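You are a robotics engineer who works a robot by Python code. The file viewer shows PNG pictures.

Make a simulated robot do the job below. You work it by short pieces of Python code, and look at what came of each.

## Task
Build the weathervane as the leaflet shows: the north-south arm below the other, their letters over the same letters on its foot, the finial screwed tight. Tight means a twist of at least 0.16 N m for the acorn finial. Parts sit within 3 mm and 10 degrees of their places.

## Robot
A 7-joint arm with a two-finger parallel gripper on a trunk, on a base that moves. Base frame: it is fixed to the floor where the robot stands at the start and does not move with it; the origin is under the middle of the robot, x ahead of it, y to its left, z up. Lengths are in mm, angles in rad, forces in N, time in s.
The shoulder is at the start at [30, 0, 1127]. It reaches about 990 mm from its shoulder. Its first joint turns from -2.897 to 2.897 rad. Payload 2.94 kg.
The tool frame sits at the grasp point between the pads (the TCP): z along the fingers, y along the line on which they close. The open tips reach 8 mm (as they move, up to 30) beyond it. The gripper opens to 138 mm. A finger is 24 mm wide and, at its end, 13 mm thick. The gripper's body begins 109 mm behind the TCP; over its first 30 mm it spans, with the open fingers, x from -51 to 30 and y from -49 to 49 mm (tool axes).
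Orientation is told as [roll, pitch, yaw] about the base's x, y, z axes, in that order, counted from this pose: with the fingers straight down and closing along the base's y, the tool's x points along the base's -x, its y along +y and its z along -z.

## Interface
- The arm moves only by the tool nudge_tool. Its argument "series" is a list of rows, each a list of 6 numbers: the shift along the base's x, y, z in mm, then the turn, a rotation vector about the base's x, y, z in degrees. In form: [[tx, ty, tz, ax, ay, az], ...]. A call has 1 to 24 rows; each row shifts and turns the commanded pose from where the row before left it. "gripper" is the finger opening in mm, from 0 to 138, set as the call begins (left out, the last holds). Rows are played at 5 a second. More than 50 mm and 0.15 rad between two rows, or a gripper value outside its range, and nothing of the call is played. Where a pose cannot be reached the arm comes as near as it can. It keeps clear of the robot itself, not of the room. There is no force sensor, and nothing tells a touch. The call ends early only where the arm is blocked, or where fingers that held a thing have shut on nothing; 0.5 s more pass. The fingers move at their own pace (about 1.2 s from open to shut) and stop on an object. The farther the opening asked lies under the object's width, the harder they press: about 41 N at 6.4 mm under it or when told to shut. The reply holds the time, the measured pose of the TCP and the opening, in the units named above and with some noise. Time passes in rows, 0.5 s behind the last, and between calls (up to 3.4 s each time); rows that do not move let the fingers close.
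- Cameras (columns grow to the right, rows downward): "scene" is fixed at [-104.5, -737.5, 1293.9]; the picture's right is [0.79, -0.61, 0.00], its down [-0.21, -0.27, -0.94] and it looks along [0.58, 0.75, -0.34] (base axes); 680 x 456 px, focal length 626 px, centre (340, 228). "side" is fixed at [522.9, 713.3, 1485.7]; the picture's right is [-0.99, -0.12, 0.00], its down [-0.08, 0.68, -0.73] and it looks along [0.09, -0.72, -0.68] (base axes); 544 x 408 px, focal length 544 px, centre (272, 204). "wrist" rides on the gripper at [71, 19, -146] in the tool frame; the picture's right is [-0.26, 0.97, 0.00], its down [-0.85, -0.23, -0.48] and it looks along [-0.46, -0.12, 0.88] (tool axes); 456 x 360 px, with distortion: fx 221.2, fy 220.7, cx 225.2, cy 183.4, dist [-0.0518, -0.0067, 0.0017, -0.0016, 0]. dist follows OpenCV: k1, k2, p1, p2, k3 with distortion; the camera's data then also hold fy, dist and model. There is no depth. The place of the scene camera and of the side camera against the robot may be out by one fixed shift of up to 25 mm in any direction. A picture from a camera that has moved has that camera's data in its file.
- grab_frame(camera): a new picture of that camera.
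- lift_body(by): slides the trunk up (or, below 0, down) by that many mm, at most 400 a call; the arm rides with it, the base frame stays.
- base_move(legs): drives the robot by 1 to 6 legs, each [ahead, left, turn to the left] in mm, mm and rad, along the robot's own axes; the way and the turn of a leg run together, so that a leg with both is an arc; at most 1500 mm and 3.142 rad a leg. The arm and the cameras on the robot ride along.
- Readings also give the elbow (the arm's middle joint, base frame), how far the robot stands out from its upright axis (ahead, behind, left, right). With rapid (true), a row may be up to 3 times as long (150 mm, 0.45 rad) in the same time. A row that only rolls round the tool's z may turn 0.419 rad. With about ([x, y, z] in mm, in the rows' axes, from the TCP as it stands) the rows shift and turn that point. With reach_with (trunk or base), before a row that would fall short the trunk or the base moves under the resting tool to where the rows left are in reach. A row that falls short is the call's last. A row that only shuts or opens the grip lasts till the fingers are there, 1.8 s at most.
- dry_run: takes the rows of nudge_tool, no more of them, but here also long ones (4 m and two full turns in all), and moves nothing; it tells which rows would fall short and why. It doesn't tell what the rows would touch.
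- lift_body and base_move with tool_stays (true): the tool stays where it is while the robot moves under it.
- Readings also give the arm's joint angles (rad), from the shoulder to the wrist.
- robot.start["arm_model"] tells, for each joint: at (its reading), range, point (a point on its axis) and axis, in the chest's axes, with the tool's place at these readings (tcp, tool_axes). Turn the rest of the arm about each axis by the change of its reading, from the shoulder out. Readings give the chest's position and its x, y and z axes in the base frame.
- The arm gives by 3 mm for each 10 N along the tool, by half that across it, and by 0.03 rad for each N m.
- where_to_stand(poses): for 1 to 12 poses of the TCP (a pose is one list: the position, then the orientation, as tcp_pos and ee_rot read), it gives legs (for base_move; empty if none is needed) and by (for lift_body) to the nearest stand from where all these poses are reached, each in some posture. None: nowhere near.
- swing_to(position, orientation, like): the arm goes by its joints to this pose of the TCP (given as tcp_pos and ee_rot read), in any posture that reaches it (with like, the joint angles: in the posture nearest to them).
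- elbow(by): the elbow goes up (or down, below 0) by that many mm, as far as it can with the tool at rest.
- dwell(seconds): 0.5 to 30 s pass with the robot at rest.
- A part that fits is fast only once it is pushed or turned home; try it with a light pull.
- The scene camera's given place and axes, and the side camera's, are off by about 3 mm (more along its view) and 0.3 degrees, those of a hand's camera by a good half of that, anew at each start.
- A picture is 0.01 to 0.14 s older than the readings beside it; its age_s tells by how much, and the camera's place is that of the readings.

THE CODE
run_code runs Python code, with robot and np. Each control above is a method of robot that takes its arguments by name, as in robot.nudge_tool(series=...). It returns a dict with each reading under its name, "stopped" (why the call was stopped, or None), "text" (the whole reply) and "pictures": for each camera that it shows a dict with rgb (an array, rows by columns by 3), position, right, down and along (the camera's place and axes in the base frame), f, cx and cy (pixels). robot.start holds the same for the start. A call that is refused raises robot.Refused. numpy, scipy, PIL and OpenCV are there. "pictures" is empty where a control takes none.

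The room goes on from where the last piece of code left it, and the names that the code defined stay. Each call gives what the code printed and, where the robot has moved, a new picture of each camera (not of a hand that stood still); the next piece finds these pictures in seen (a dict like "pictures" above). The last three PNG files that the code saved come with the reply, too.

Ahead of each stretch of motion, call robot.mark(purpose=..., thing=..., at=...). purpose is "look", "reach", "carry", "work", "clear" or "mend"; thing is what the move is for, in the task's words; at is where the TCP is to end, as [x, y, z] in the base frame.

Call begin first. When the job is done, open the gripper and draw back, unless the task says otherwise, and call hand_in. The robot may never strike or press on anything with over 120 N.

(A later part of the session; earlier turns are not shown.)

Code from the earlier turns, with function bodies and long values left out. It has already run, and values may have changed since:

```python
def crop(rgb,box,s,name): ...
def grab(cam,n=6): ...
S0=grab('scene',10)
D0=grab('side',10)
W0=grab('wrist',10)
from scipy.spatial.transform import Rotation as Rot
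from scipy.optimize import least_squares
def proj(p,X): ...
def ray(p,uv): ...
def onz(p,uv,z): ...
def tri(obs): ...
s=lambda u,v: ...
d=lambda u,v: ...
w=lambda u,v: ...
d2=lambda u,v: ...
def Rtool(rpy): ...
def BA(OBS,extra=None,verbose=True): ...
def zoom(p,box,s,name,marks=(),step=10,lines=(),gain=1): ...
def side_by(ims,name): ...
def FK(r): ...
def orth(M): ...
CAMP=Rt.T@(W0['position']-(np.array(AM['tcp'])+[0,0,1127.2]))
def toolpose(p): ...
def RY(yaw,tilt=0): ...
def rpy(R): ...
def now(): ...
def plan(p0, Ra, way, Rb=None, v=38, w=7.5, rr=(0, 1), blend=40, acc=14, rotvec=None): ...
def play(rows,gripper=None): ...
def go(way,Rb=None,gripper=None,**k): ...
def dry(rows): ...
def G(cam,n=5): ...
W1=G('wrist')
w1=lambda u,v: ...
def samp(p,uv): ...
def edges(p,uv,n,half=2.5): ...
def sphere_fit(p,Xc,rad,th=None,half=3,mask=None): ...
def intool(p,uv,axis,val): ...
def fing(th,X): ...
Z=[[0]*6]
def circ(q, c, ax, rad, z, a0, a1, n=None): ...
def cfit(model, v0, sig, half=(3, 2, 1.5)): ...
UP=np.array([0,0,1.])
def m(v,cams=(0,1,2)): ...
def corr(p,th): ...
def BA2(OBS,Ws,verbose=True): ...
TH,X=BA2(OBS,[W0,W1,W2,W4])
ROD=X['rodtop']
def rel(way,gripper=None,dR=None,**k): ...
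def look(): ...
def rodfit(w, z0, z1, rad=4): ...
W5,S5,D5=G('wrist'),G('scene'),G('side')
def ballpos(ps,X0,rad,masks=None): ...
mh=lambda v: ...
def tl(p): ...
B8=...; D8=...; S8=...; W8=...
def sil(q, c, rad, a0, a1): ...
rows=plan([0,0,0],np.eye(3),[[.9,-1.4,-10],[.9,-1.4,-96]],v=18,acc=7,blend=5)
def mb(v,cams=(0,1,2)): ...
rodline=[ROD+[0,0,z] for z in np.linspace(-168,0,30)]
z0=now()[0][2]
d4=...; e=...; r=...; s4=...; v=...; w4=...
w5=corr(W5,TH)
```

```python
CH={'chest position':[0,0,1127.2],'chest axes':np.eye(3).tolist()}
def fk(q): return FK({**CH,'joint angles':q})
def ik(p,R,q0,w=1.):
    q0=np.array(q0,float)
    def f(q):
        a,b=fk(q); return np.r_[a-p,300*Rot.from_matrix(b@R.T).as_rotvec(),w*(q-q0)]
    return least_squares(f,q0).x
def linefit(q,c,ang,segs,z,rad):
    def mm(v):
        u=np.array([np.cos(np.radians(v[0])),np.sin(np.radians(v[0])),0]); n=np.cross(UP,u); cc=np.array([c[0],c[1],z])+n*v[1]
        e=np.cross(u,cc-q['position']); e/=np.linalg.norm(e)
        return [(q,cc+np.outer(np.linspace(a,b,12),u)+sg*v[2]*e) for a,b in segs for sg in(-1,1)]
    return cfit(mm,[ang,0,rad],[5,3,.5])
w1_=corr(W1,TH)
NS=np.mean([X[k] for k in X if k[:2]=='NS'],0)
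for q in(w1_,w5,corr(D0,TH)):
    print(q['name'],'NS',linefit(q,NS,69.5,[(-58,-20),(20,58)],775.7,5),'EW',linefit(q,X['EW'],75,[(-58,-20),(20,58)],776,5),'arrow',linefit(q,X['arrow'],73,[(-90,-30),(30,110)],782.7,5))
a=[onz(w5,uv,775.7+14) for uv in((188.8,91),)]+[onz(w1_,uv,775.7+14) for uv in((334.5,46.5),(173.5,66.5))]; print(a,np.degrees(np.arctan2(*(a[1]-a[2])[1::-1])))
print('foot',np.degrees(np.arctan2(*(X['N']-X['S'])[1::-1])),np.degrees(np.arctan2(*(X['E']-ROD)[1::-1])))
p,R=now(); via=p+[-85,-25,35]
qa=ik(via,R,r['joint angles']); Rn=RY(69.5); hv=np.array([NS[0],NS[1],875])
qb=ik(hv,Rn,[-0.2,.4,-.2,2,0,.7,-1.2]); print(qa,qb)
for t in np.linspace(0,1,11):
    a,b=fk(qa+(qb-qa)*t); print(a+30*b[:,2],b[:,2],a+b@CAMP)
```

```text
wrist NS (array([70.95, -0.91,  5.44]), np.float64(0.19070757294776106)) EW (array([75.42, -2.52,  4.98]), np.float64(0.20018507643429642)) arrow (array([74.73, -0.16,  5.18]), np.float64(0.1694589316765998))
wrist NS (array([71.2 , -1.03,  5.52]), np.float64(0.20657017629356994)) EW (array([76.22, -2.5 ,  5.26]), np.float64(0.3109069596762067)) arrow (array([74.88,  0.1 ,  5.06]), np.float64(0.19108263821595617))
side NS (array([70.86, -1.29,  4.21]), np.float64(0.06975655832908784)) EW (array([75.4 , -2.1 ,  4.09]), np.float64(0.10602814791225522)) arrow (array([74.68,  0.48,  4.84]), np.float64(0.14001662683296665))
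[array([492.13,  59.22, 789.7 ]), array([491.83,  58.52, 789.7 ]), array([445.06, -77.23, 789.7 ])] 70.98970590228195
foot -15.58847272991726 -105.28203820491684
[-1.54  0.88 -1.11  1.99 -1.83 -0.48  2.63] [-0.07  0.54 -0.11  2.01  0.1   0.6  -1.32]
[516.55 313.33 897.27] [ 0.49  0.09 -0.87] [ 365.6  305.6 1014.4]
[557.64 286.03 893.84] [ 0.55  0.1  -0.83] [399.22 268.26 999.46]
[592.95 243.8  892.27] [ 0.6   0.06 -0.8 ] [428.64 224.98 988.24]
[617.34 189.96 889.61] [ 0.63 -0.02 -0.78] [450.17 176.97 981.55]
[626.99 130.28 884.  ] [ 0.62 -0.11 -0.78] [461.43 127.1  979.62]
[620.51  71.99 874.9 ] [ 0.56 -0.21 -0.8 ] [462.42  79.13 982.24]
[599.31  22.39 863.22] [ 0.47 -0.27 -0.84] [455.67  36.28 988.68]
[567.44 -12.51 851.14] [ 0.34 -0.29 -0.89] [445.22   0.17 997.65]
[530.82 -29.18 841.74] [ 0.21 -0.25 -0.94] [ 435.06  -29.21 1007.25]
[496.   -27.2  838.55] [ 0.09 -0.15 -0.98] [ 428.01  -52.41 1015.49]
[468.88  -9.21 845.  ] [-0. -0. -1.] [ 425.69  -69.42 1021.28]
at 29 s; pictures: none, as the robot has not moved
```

```python
p,R=now(); a1=np.array([440,170,965.])
rows=plan(p,R,[p+[-75,-13,30],a1],R,blend=25)
robot.mark(purpose='clear',thing='big copper ball',at=a1.tolist())
play(Z,gripper=70)
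r=play(rows)
Rn=RY(71); hv=np.array([NS[0]+.4,NS[1],860])
qa=np.array(r['joint angles']); qb=ik(hv,Rn,[-0.2,.4,-.2,2,0,.7,-1.2]); print(qa,qb)
path=[fk(qa+(qb-qa)*t) for t in np.linspace(0,1,11)]
for a,b in path: print(a+30*b[:,2],b[:,2],a+b@CAMP)
```

```text
t 29.7 rows 1 tcp [586.0, 335.5, 889.2] cam-tcp [587.19 335.5  888.56] [  0.04 -29.95  10.22] ee [  0.23 -29.97  10.08] fk [588.25 335.82 890.08] w 69.8 q [-1.318, 1.072, -1.035, 1.679, -1.836, -0.555, 2.702]
t 32.2 rows 10 tcp [438.1, 169.7, 966.0] cam-tcp [438.77 170.15 965.23] [  0.16 -29.95  10.16] ee [  0.23 -29.97  10.2 ] fk [439.79 169.99 966.84] w 69.8 q [-1.613, 0.442, -1.265, 2.405, -1.791, -0.276, 2.183]
[-1.61  0.44 -1.26  2.4  -1.79 -0.28  2.18] [-0.06  0.58 -0.09  2.01  0.1   0.56 -1.34]
[453.3  172.54 939.51] [ 0.49  0.09 -0.87] [ 302.31  164.4  1056.55]
[491.49 149.47 941.51] [ 0.55  0.04 -0.83] [ 332.38  141.33 1047.26]
[521.15 118.06 939.81] [ 0.59 -0.04 -0.81] [ 358.2   113.64 1039.78]
[540.52  81.45 933.54] [ 0.59 -0.13 -0.8 ] [ 378.01   83.24 1034.3 ]
[548.74  43.5  922.39] [ 0.55 -0.21 -0.8 ] [ 391.33   52.44 1030.59]
[546.12   8.5  906.75] [ 0.49 -0.28 -0.83] [ 399.1    23.34 1028.11]
[534.33 -19.32 887.81] [ 0.39 -0.32 -0.86] [ 403.34   -2.62 1026.11]
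[516.35 -36.36 867.6 ] [ 0.28 -0.31 -0.91] [ 406.43  -24.93 1023.65]
[496.3  -40.31 848.91] [ 0.17 -0.26 -0.95] [ 410.52  -43.67 1019.78]
[479.02 -30.67 835.15] [ 0.07 -0.15 -0.99] [ 417.2   -58.94 1013.88]
[469.28  -9.21 830.  ] [-0. -0. -1.] [ 427.69  -70.53 1006.28]
at 32 s; pictures: scene, wrist, side
```

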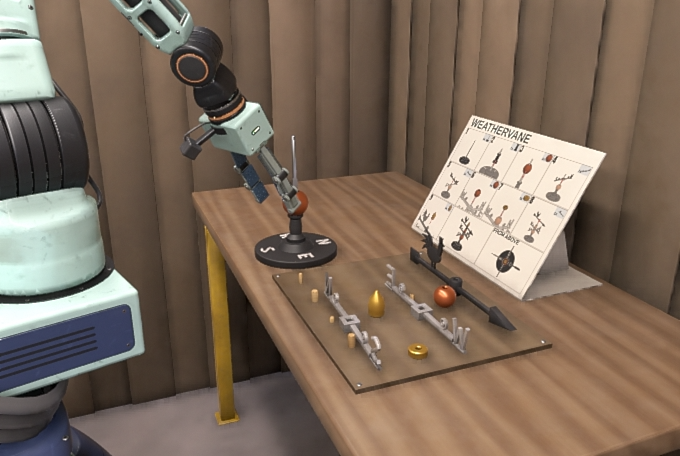

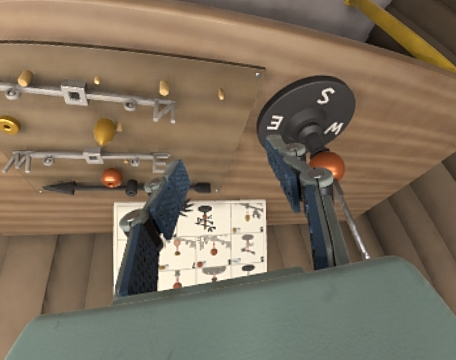

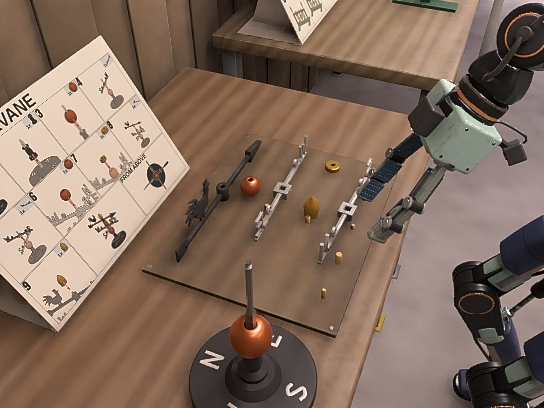

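```python
hv[2]=885; qb=ik(hv,Rn,qb)
robot.mark(purpose='reach',thing='north-south arm',at=[hv[0],hv[1],800])
r=robot.swing_to(position=hv.tolist(),orientation=[0,0,float(np.radians(71))],like=qb.tolist()); print(r['text'])
W9,S9,D9=G('wrist'),G('scene'),G('side'); w4,s4,d4=[corr(p,TH) for p in(W9,S9,D9)]
p,R=now(); print(p,rpy(R))
def sq(c,ang,h,k,fr=(-.85,.85),n=10,Rm=None):
    a=np.radians(ang+90*k); u=np.array([np.cos(a),np.sin(a),0]); return np.array(c)+u*h+np.outer(np.linspace(*fr,n)*h,np.cross(UP,u))
def mhub(v,cams,ks=(0,1,2,3)): return [(q,sq(v[:3],v[3],v[4],k)) for q in cams for k in ks]
v,e=cfit(lambda v:mhub(v,[w4]),[NS[0],NS[1],783.7,71,14],[3,3,.3,3,.5]); print(v,e)
print(linefit(w4,v,71,[(-58,-20),(20,58)],775.7,5))
zoom(W9,(110,0,330,260),4.5,'a.png',proj(w4,list(X.values())),lines=[proj(q,P) for q,P in mhub(v,[w4])],gain=1.2)
```

```text
time: 36.5
tcp_pos: [468.9, -9.4, 885.2]
ee_rot: [-0.003, 0.0, 1.236]
width: 69.8
joint angles: [-0.075, 0.522, -0.113, 2.004, 0.098, 0.618, -1.34]
elbow: [238.4, 12.0, 1420.4]
trunk travel left (down, up): [-348.0, 106.0]
robot x, y, heading: [0.7, -2.9, -0.001]
stands out: [526.0, 283.0, 283.0, 283.0]
chest position: [0.2, -0.0, 1127.3]
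chest axes: [[1.0, 0.0, -0.0001], [0.0, 1.0, 0.0002], [0.0001, -0.0002, 1.0]]
[469.93  -9.47 884.72] [-0.26  0.07 70.84]
[469.89  -8.47 783.7   70.81  13.88] 0.12300953877973989
(array([70.81, -0.42,  4.34]), np.float64(0.14973974581208171))
at 36 s; pictures: scene, wrist, side, a.png
```

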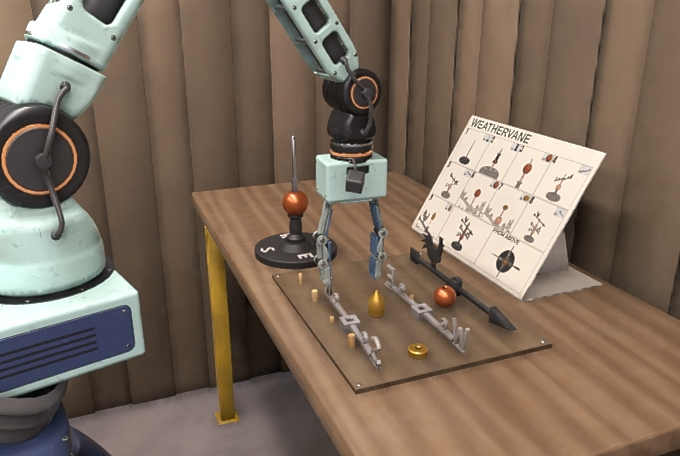

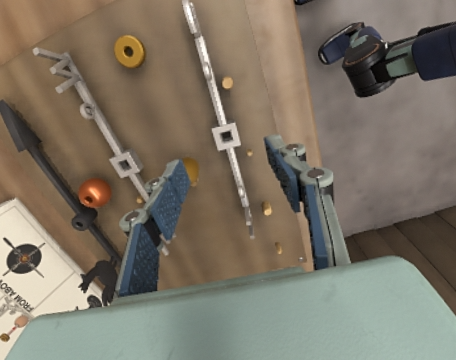

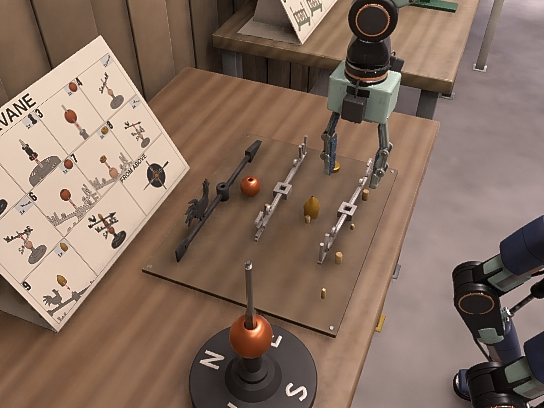

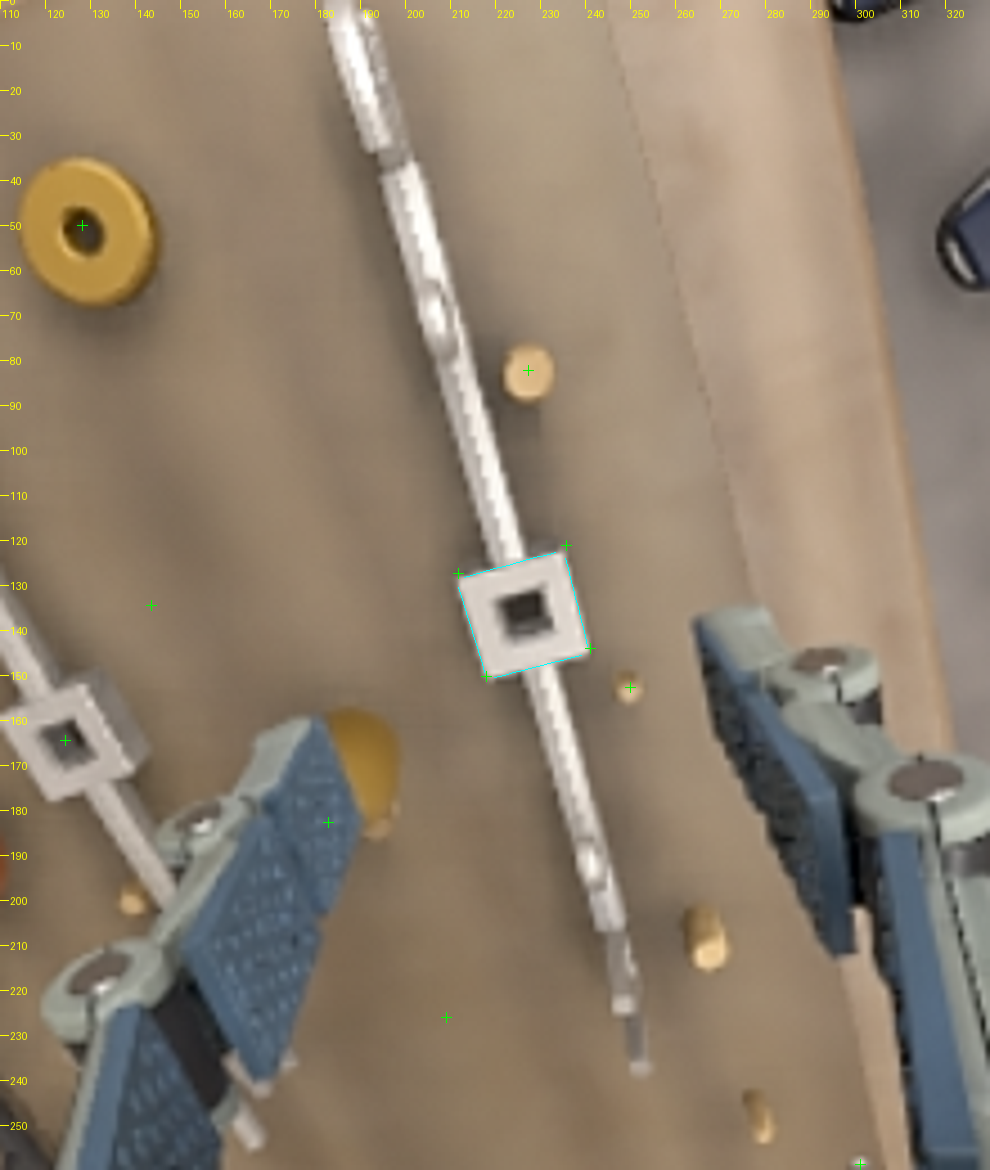

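```python
r=rel([[0.1,.9,800.6-884.9]],gripper=42,v=22,acc=8)
W10=G('wrist'); w4=corr(W10,TH); T,R=toolpose(W10)
v,e=cfit(lambda v:mhub(v,[w4]),[469.6,-8.8,783.7,71,13.95],[3,3,2,3,.05]); print(v,e,R.T@(v[:3]-T))
print(linefit(w4,v,71,[(-58,-20),(20,58)],775.7,4.4))
s4=corr(G('scene'),TH)
side_by([zoom(W10,(160,100,290,230),6,None,lines=[proj(q,P) for q,P in mhub(v,[w4])],gain=1.2),zoom(s4,(320,270,395,345),9,None,gain=1.3)],'a.png')
```

```text
t 38.2 rows 7 tcp [469.5, -8.4, 801.1] cam-tcp [469.48  -8.06 800.8 ] [-0.14  0.06 70.82] ee [-0.17  0.   70.82] fk [469.11  -7.88 800.97] w 42.3 q [-0.042, 0.716, -0.072, 1.997, 0.113, 0.431, -1.353]
[470.03  -7.71 783.94  70.68  13.95] 0.1640699093042426 [-0.53 -0.37 16.86]
(array([70.78, -0.65,  4.3 ]), np.float64(0.11236537952926913))
at 38 s; pictures: scene, wrist, side, a.png
```

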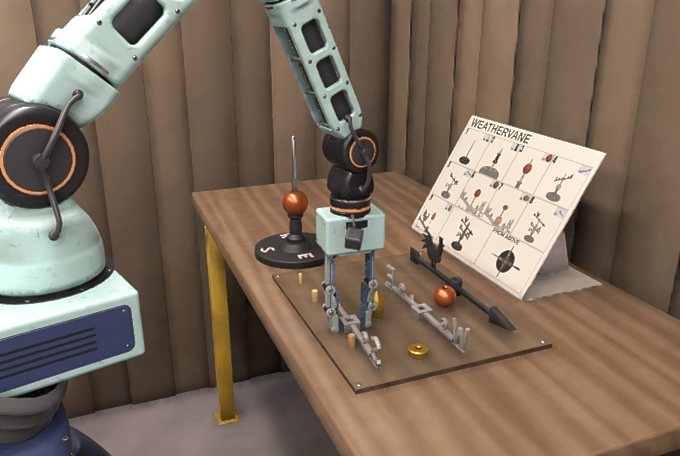

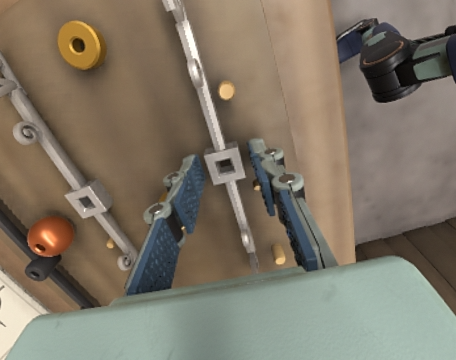

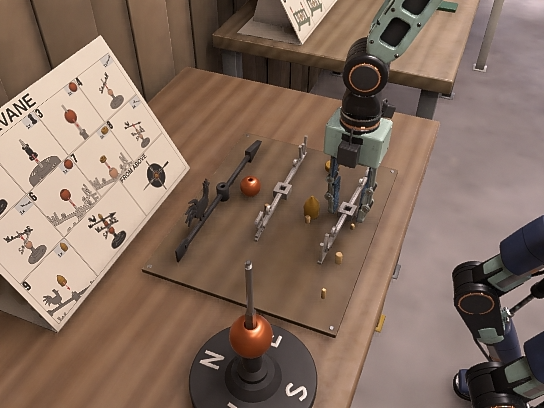

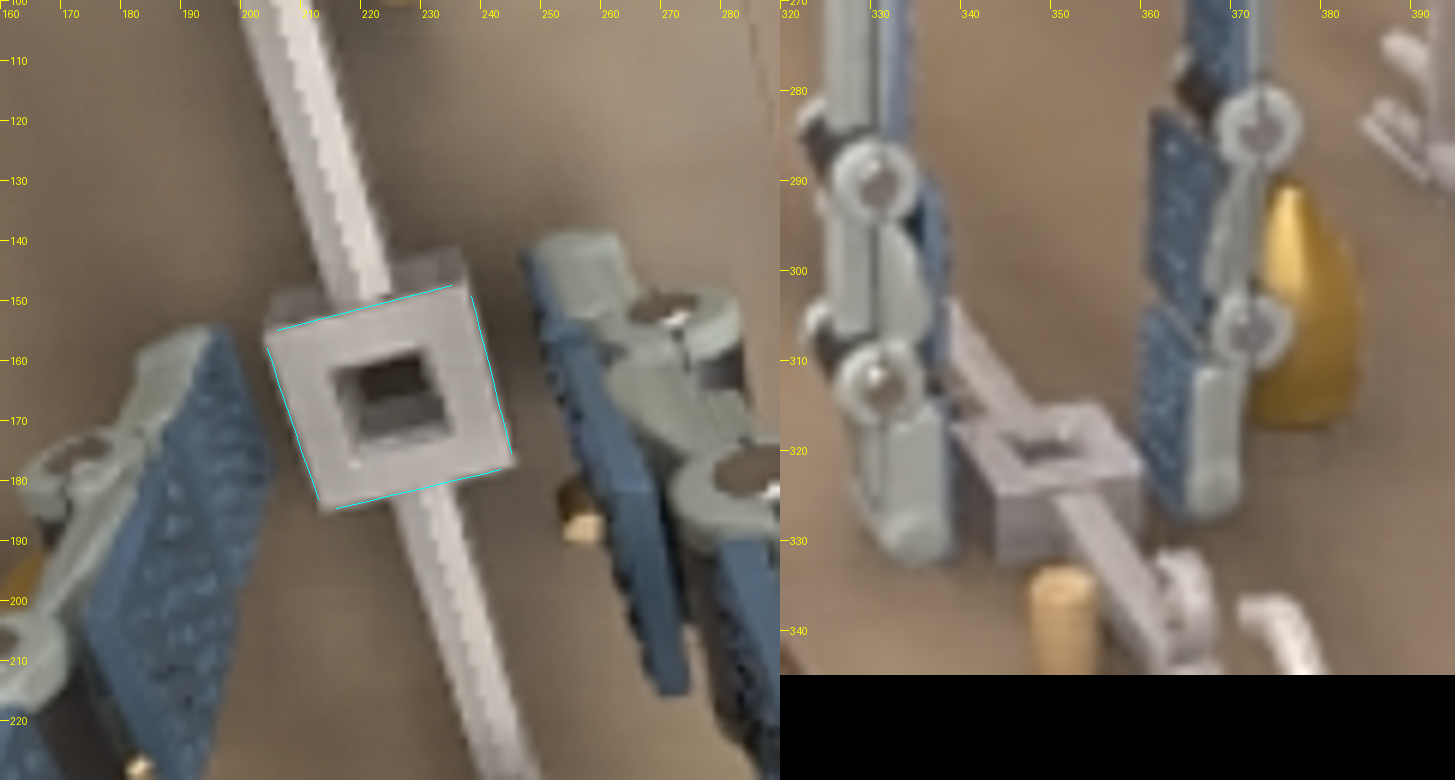

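```python
r=play(Z,gripper=20)
if 24<r['width']<30:
    p,R=now(); Rr=RY(-15.55); t2=ROD+[0,0,14+32.8]-Rr@[-.5,0,0]
    robot.mark(purpose='carry',thing='north-south arm',at=[t2[0],t2[1],934])
    r=go([p+[0,0,120],[t2[0]-45,t2[1]-170,t2[2]+5],t2],Rr,rr=(.15,.9),blend=[55,80])
    W11=G('wrist'); w4,s4,d4=corr(W11,TH),corr(G('scene'),TH),corr(G('side'),TH); T,R=toolpose(W11)
    v,e=cfit(lambda v:mhub(v,[w4]),np.r_[T+R@[-.5,0,16.9],-15.5,13.95],[3,3,2,3,.05]); print(v,e,R.T@(v[:3]-T),v[:3]-ROD)
    print(linefit(w4,v,-15.5,[(-58,-20),(20,58)],v[2]-8,4.4))
    rodline=[ROD+[0,0,z] for z in np.linspace(-116,30,30)]
    L=lambda q:[proj(q,P) for _,P in mhub(v,[q])]+[proj(q,rodline)]
    side_by([zoom(w4,(160,70,290,210),6,None,lines=L(w4),gain=1.2),zoom(d4,(215,205,285,300),9,None,lines=L(d4),gain=1.3)],'a.png')
    zoom(s4,(225,85,365,165),10,'b.png',lines=L(s4),gain=1.3)
```

```text
t 39.3 rows 1 tcp [469.4, -8.4, 801.2] cam-tcp [469.41  -7.97 800.93] [-0.19  0.05 70.82] ee [-0.23  0.   70.82] fk [469.08  -7.94 800.79] w 27.7 q [-0.042, 0.716, -0.072, 1.998, 0.113, 0.429, -1.353]
t 43.6 rows 19 tcp [593.1, 339.1, 1064.8] cam-tcp [ 592.27  338.28 1063.74] [  0.01  -0.01 -15.38] ee [  0.17   0.   -15.36] fk [ 592.67  337.96 1064.  ] w 27.7 q [-0.665, 0.922, -0.342, 0.726, 0.272, 1.522, 0.707]
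[ 592.21  338.53 1048.22  -15.56   13.96] 0.23833306954797326 [ 0.13  0.22 15.51] [-1.02  0.73 30.66]
(array([-15.62,  -1.07,   4.39]), np.float64(0.18498965790520466))
at 44 s; pictures: scene, wrist, side, a.png, b.png
```

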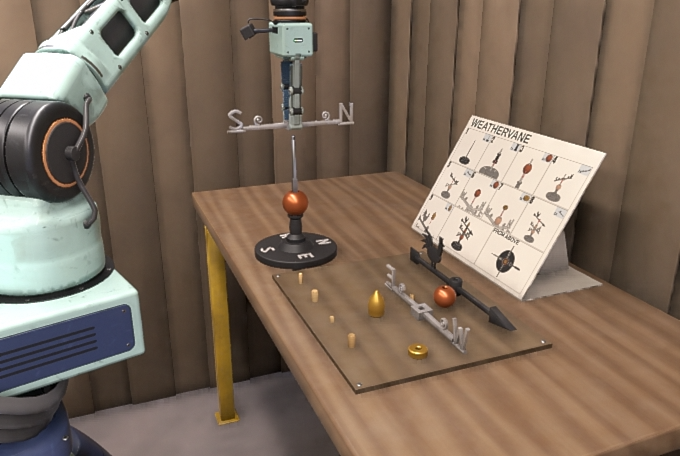

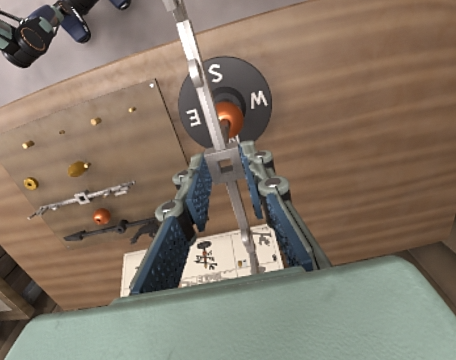

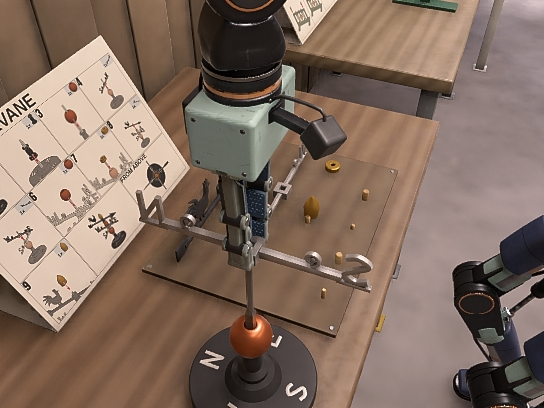

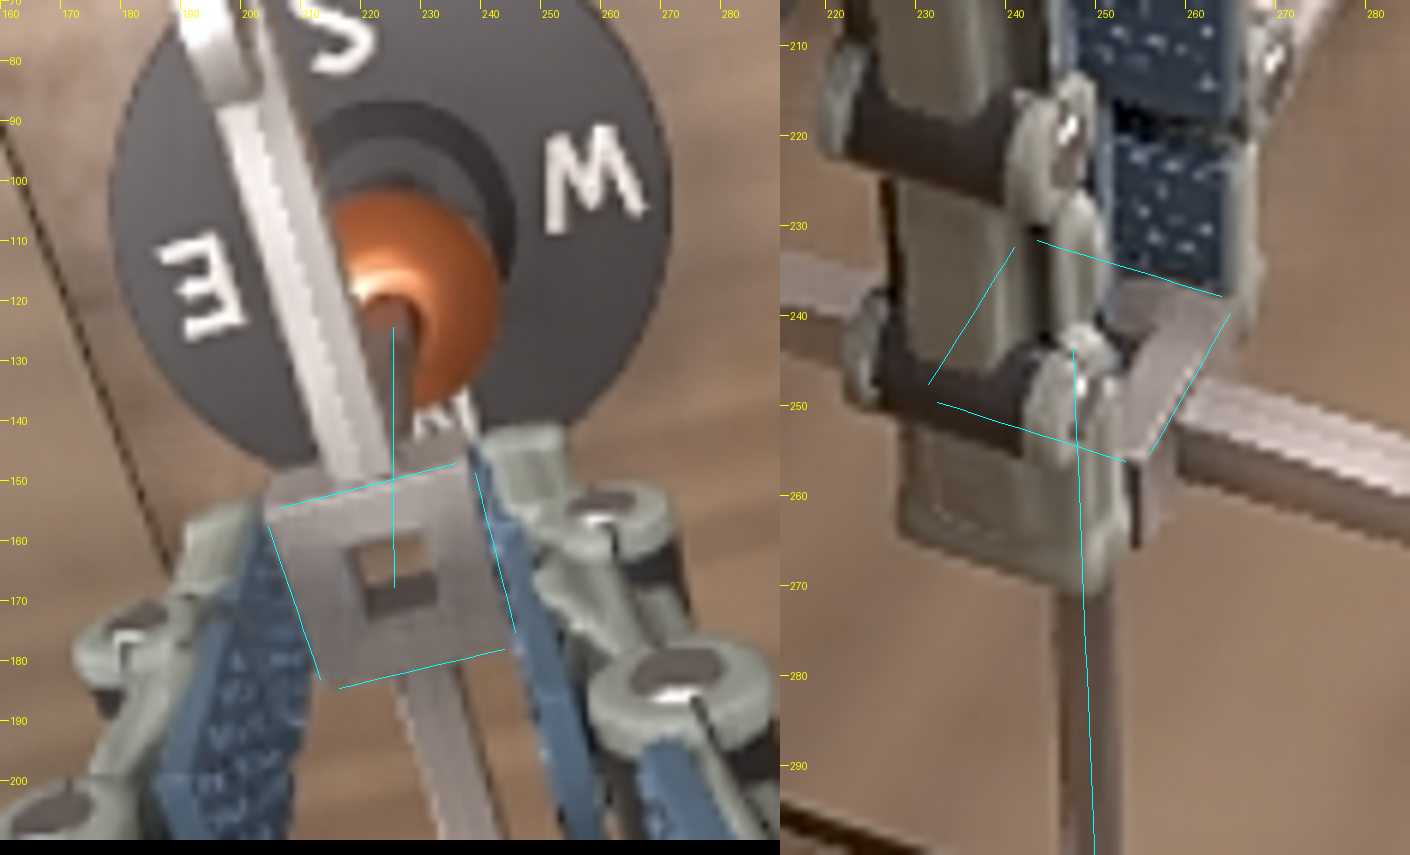

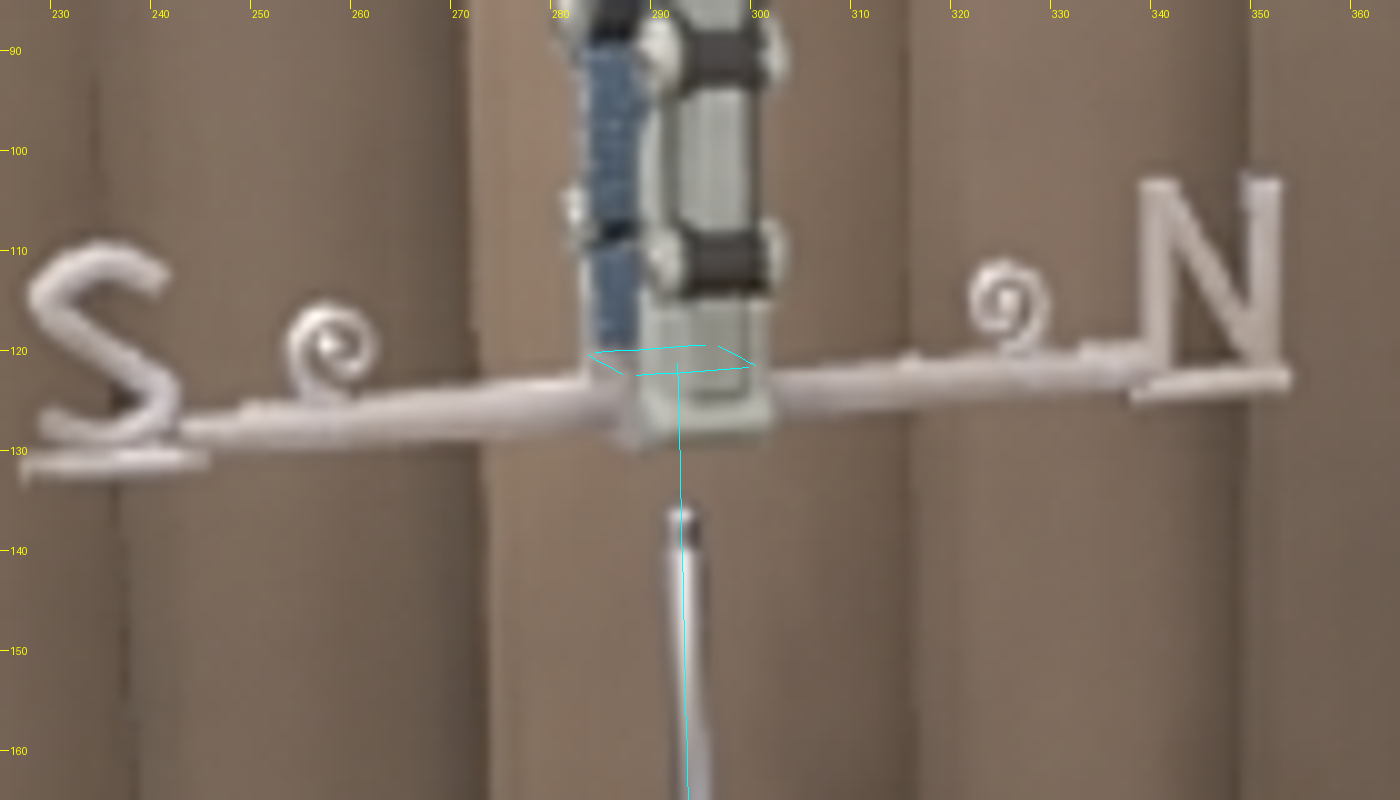

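```python
d0,s0,w0=[corr(p,TH) for p in(D0,S0,W0)]
vf,e=cfit(lambda v:[(d0,circ(d0,v[:3],UP,v[3],0,100,170)),(d0,circ(d0,v[:3],UP,v[3],0,190,260)),(s0,circ(s0,v[:3],UP,v[3],0,95,170)),(s0,circ(s0,v[:3],UP,v[3],0,190,265)),(w0,circ(w0,v[:3],UP,v[3],0,195,260))],[593.2,337.8,776,86],[2,2,.3,3]); print(vf,e)
def footfit(w,arcs):
    v,e=cfit(lambda v:[(w,circ(w,[v[0],v[1],vf[2]],UP,v[2],0,a,b)) for a,b in arcs],[593.2,337.8,vf[3]],[3,3,.3]); return v[:2]-ROD[:2],v[2],e
print(footfit(w4,[(70,145),(215,290)]))
print('ball',cfit(lambda v:[(w4,sil(w4,[v[0],v[1],875.3],27.45,-110,50))],ROD[:2],[3,3])[0]-ROD[:2])
print('ball fixed cams',cfit(lambda v:[(d4,sil(d4,v[:3],27.4,-70,60)),(d4,sil(d4,v[:3],27.4,120,250)),(s4,sil(s4,v[:3],27.4,-70,50)),(s4,sil(s4,v[:3],27.4,130,250))],[593.2,337.8,875.5],[3,.5,3]))
c=T+R@[-.4,0,16.8]; print('by hand pose',c-ROD)
v,e=cfit(lambda v:[(d4,sq(v[:3],-15.56,13.95,2))],c,[3,.3,.3]); print('side',v-ROD,e)
```

```text
[593.07 337.04 775.5   88.37] 0.15979860313883384
(array([-0.33, -0.54]), np.float64(89.03423989285001), np.float64(0.18185771377822152))
ball [ 0.3  -0.96]
ball fixed cams (array([593.73, 336.68, 874.39]), np.float64(0.1353155306958001))
by hand pose [-0.57  0.38 29.37]
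side [-0.75  0.38 29.37] 0.16999743635096462
at 44 s; pictures: none, as the robot has not moved
```

```python
z0=now()[0][2]
r=rel([[.6,-.6,-8],[.6,-.6,-24]],v=11,acc=7,blend=4)
def hubcheck(ang,zr):
    global w4,s4,d4
    Wn=G('wrist'); w4,s4,d4=corr(Wn,TH),corr(G('scene'),TH),corr(G('side'),TH); T,R=toolpose(Wn)
    v,e=cfit(lambda v:mhub(v,[w4]),np.r_[T+R@[-.5,0,16.8],ang,13.95],[3,3,.3,3,.2]); print('hub',v,e,R.T@(v[:3]-T),v[:3]-ROD)
    return v,R.T@(v[:3]-T),T
v,ht,T=hubcheck(-15.5,None)
if abs(T[2]-z0+24)<2 and np.abs(ht[:2]).max()<1.2:
    r=rel([[0,0,-73]],v=17,acc=7)
    v,ht,T=hubcheck(-15.5,None); print(rodfit(w4,960,1000))
    v2,e=cfit(lambda v:[(d4,sq(v[:3],-15.56,13.95,2))],v[:3],[3,.3,.3]); print('side',v2-ROD,e)
rodline=[ROD+[0,0,z] for z in np.linspace(-116,0,30)]
side_by([zoom(w4,(170,100,280,270),6,None,lines=L(w4),gain=1.2),zoom(d4,(215,245,285,355),9,None,lines=L(d4),gain=1.3)],'a.png')
```

```text
t 44.6 rows 4 tcp [592.8, 336.6, 1039.5] cam-tcp [ 592.4   337.77 1038.95] [ -0.04  -0.01 -15.29] ee [  0.11   0.   -15.36] fk [ 593.61  336.01 1040.11] w 27.7 q [-0.67, 0.923, -0.339, 0.794, 0.272, 1.456, 0.696]
hub [ 592.81  337.67 1022.17  -15.72   14.07] 0.180595135705088 [-0.41  0.02 16.78] [-0.43 -0.13  4.6 ]
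t 46.4 rows 7 tcp [593.1, 337.2, 966.7] cam-tcp [592.22 337.4  966.23] [  0.04  -0.02 -15.34] ee [  0.17   0.   -15.36] fk [593.38 337.34 966.99] w 27.7 q [-0.682, 0.962, -0.321, 0.932, 0.276, 1.279, 0.681]
hub [592.51 337.27 949.45 -15.59  14.06] 0.25081918757755284 [-0.31 -0.06 16.78] [ -0.72  -0.53 -68.12]
(array([-0.07,  3.97]), array([ 0.5 ,  0.87, -0.  ]), np.float64(0.15504266189026072))
side [ -0.1   -0.54 -68.12] 0.3732204912270247
at 46 s; pictures: scene, wrist, side, a.png
```

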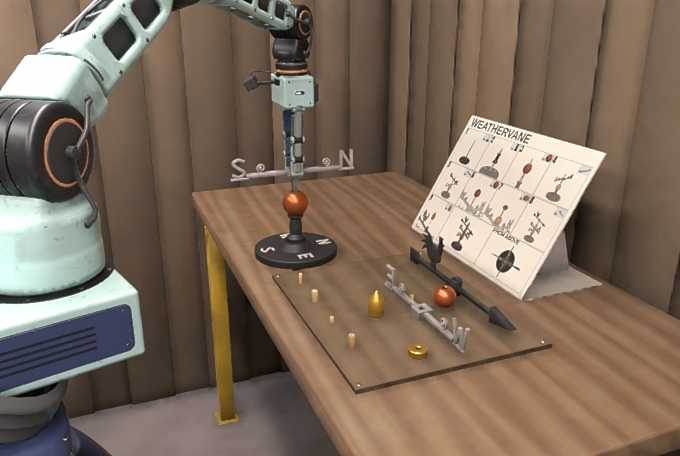

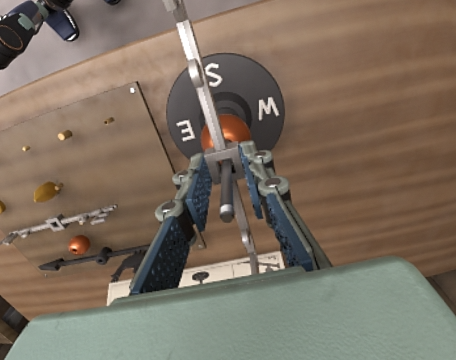

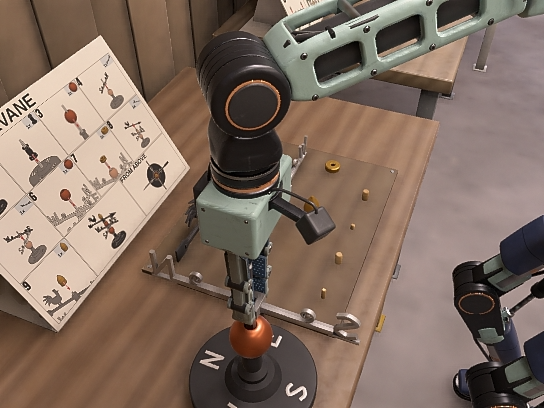

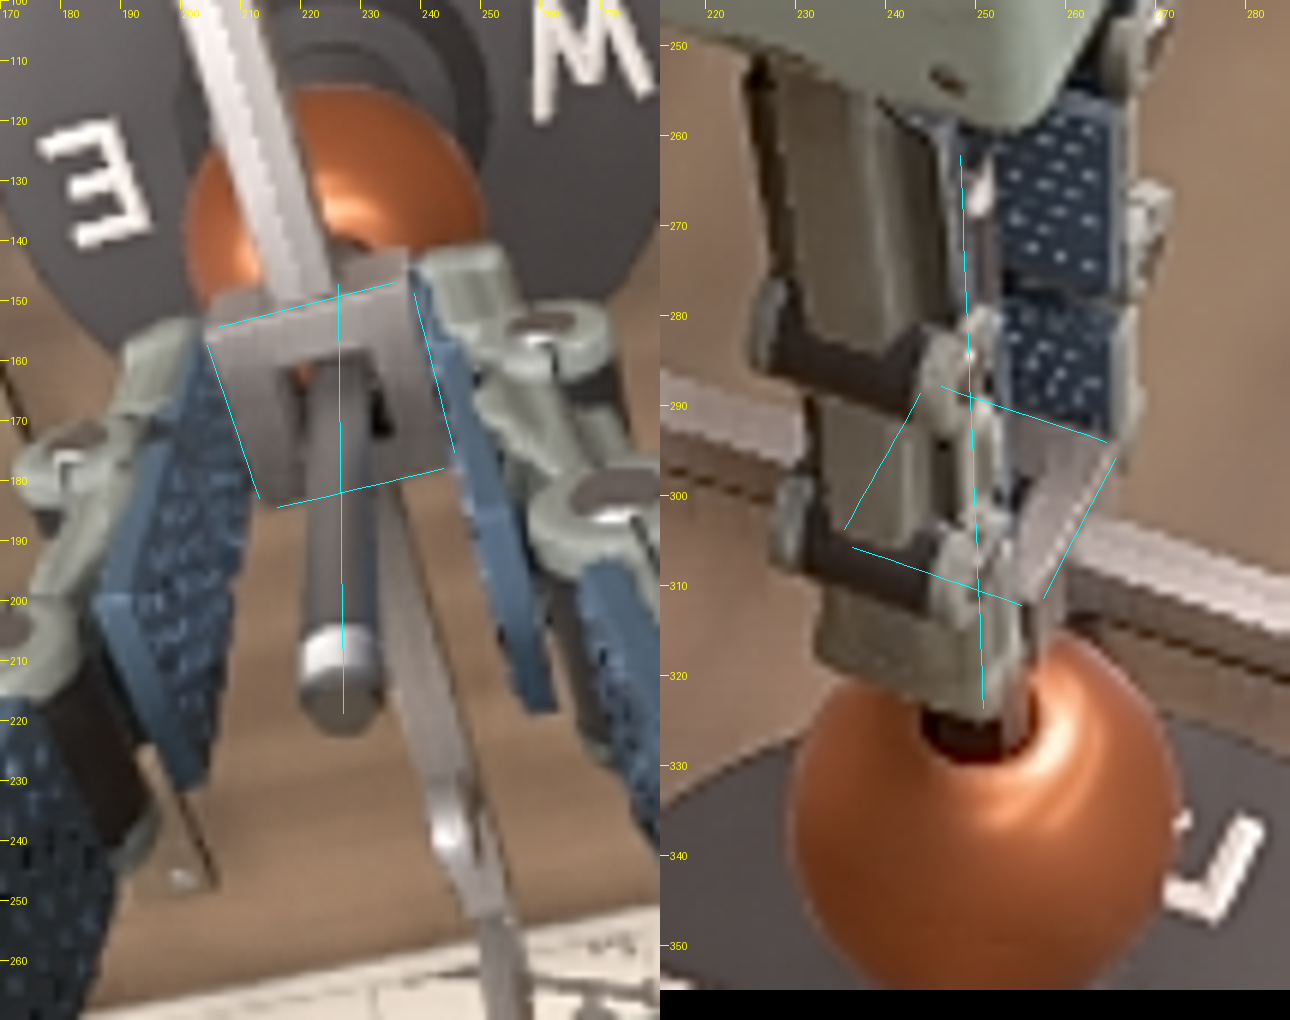

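```python
z0=now()[0][2]
r=rel([[.3,.45,-4],[.3,.45,-14]],v=7,acc=6,blend=2)
v,ht,T=hubcheck(-15.5,None)
if abs(T[2]-z0+14)<1.6 and np.abs(ht[:2]).max()<.9:
    r=rel([[0,0,-19]],v=8,acc=6)
    v,ht,T=hubcheck(-15.5,None)
side_by([zoom(w4,(170,100,280,270),5,None,lines=L(w4),gain=1.2),zoom(s4,(245,160,345,245),10,None,gain=1.3)],'a.png')
vv,e=cfit(lambda v:mhub(v,[corr(W9,TH),d0]),np.r_[X['EW'],75.5,14],[3,3,1,3,.2]); print(vv,e)
print(linefit(corr(W9,TH),vv,75.5,[(-58,-20),(20,50)],775.8,4.4))
```

```text
t 47.2 rows 3 tcp [593.2, 337.7, 952.7] cam-tcp [594.74 337.99 952.09] [  0.12  -0.   -15.35] ee [  0.17   0.   -15.36] fk [594.34 336.99 952.94] w 27.7 q [-0.681, 0.977, -0.318, 0.944, 0.278, 1.253, 0.679]
hub [595.16 337.88 935.32 -15.69  14.12] 0.24434561586031603 [-0.43 -0.04 16.77] [  1.93   0.08 -82.25]
t 48.4 rows 4 tcp [593.8, 337.6, 934.7] cam-tcp [593.82 337.93 933.94] [ -0.02  -0.01 -15.27] ee [  0.11   0.   -15.36] fk [594.25 337.92 933.56] w 27.7 q [-0.681, 0.998, -0.312, 0.96, 0.281, 1.216, 0.675]
hub [594.33 337.85 917.19 -15.66  14.19] 0.280247023450156 [-0.51  0.06 16.75] [   1.1     0.05 -100.38]
[593.11 -50.42 784.64  75.55  14.07] 0.19107178985813816
(array([75.36, -4.13,  3.65]), np.float64(0.10521703600740745))
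at 48 s; pictures: scene, wrist, side, a.png
```

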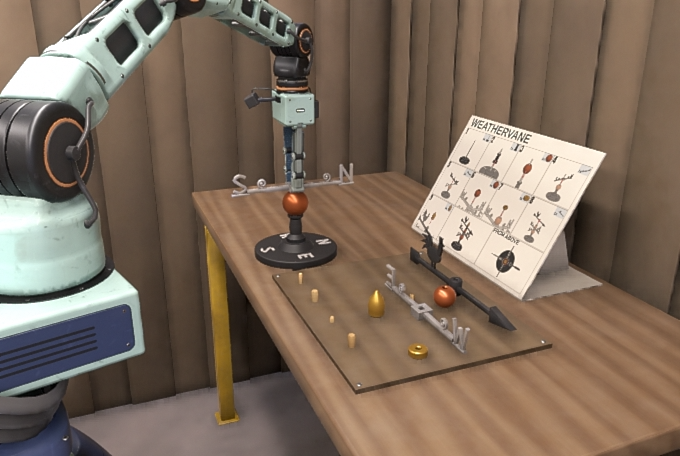

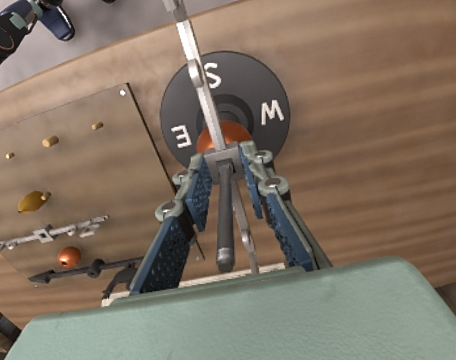

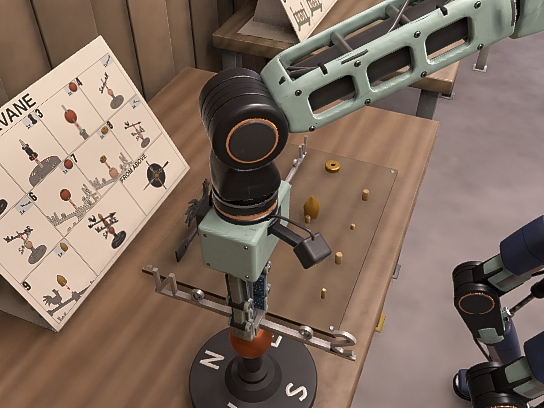

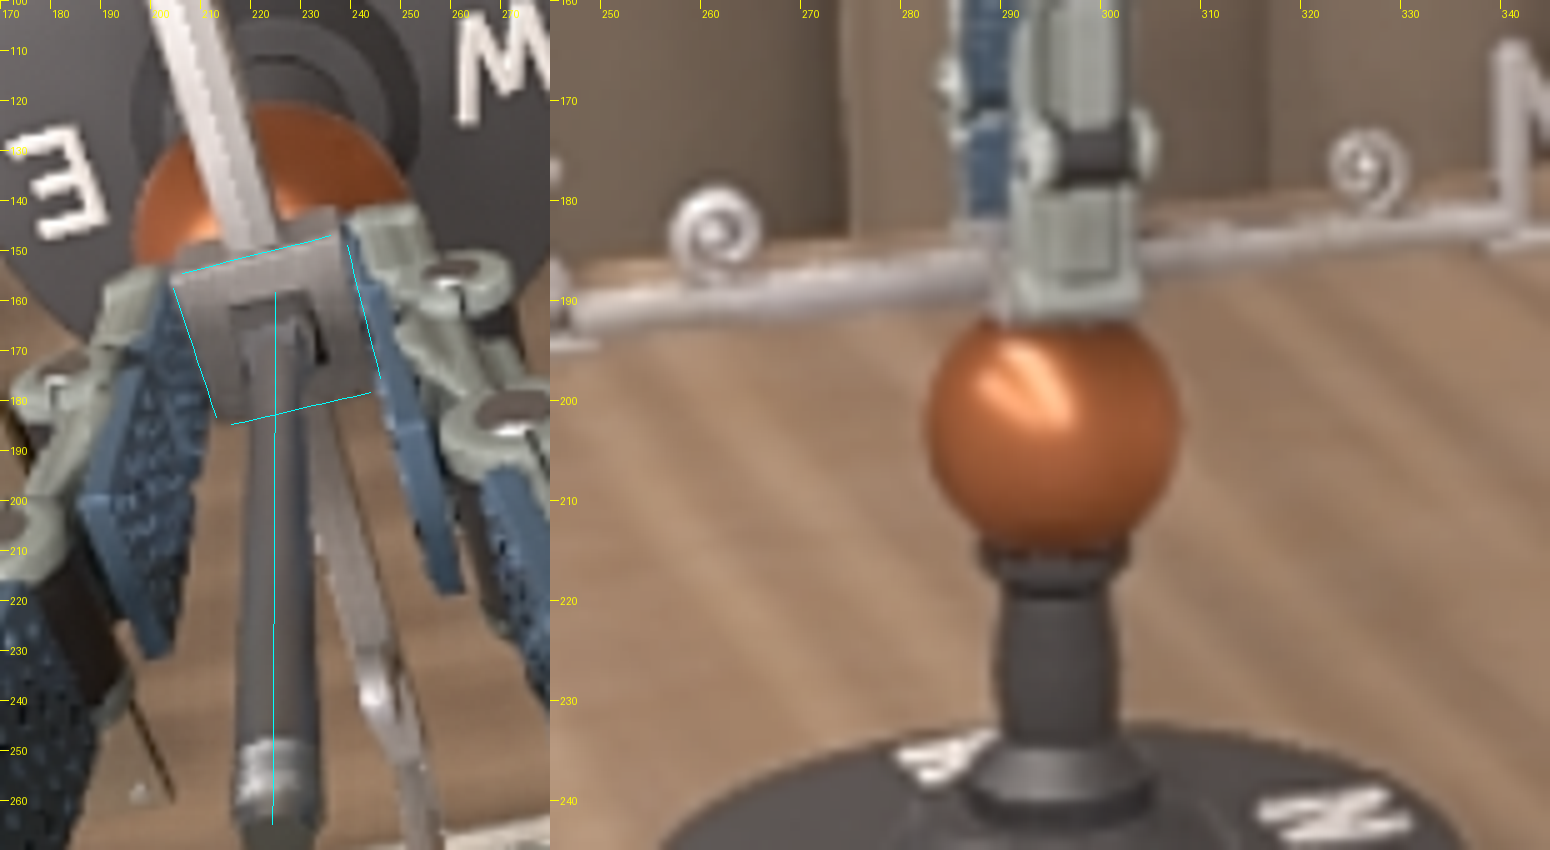

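```python
EW=np.array([592.9,-50.9,784.4]); Re=RY(-104.5)
p,R=now(); via=p+[-62,12,85]; hv=EW+[0,0,70]
rows=plan(p,R,[p+[0,0,35],via,[535,230,1015],hv+[-5,25,35],hv],Re,rr=(.3,.95),blend=[15,20,50,20]); print(len(rows))
robot.mark(purpose='clear',thing='north-south arm',at=via.tolist())
play(Z,gripper=39)
robot.mark(purpose='reach',thing='east-west arm',at=(EW+[0,0,16.5]).tolist())
r=play(rows)
W12=G('wrist'); w4,s4,d4=corr(W12,TH),corr(G('scene'),TH),corr(G('side'),TH); T,R=toolpose(W12)
v,e=cfit(lambda v:mhub(v,[w4]),np.r_[EW,75.5,14],[3,3,.5,3,.2]); print(v,e,v[:3]-T)
print(linefit(w4,v,75.5,[(-58,-20),(20,58)],776,4.4))
zoom(w4,(130,0,330,270),4.5,'a.png',proj(w4,list(X.values())),lines=[proj(q,P) for q,P in mhub(v,[w4])],gain=1.2)
zoom(s4,(225,150,365,225),10,'b.png',gain=1.2)
```

```text
20
t 48.9 rows 1 tcp [593.9, 337.6, 935.2] cam-tcp [593.91 337.99 934.37] [  0.01  -0.04 -15.26] ee [  0.17   0.   -15.36] fk [594.18 337.84 933.71] w 39.4 q [-0.681, 0.998, -0.312, 0.96, 0.281, 1.216, 0.675]
t 53.3 rows 20 tcp [593.1, -50.7, 853.3] cam-tcp [592.09 -52.06 852.83] [  -0.     -0.09 -104.59] ee [   0.11   -0.06 -104.74] fk [593.5  -51.27 854.15] w 39.4 q [-0.321, 0.939, -0.632, 1.504, 0.644, 0.913, 1.309]
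[592.32 -51.06 784.29  75.53  13.72] 0.14630102957176613 [  0.23   1.   -68.54]
(array([75.45,  0.53,  4.27]), np.float64(0.11176444565502437))
at 53 s; pictures: scene, wrist, side, a.png, b.png
```

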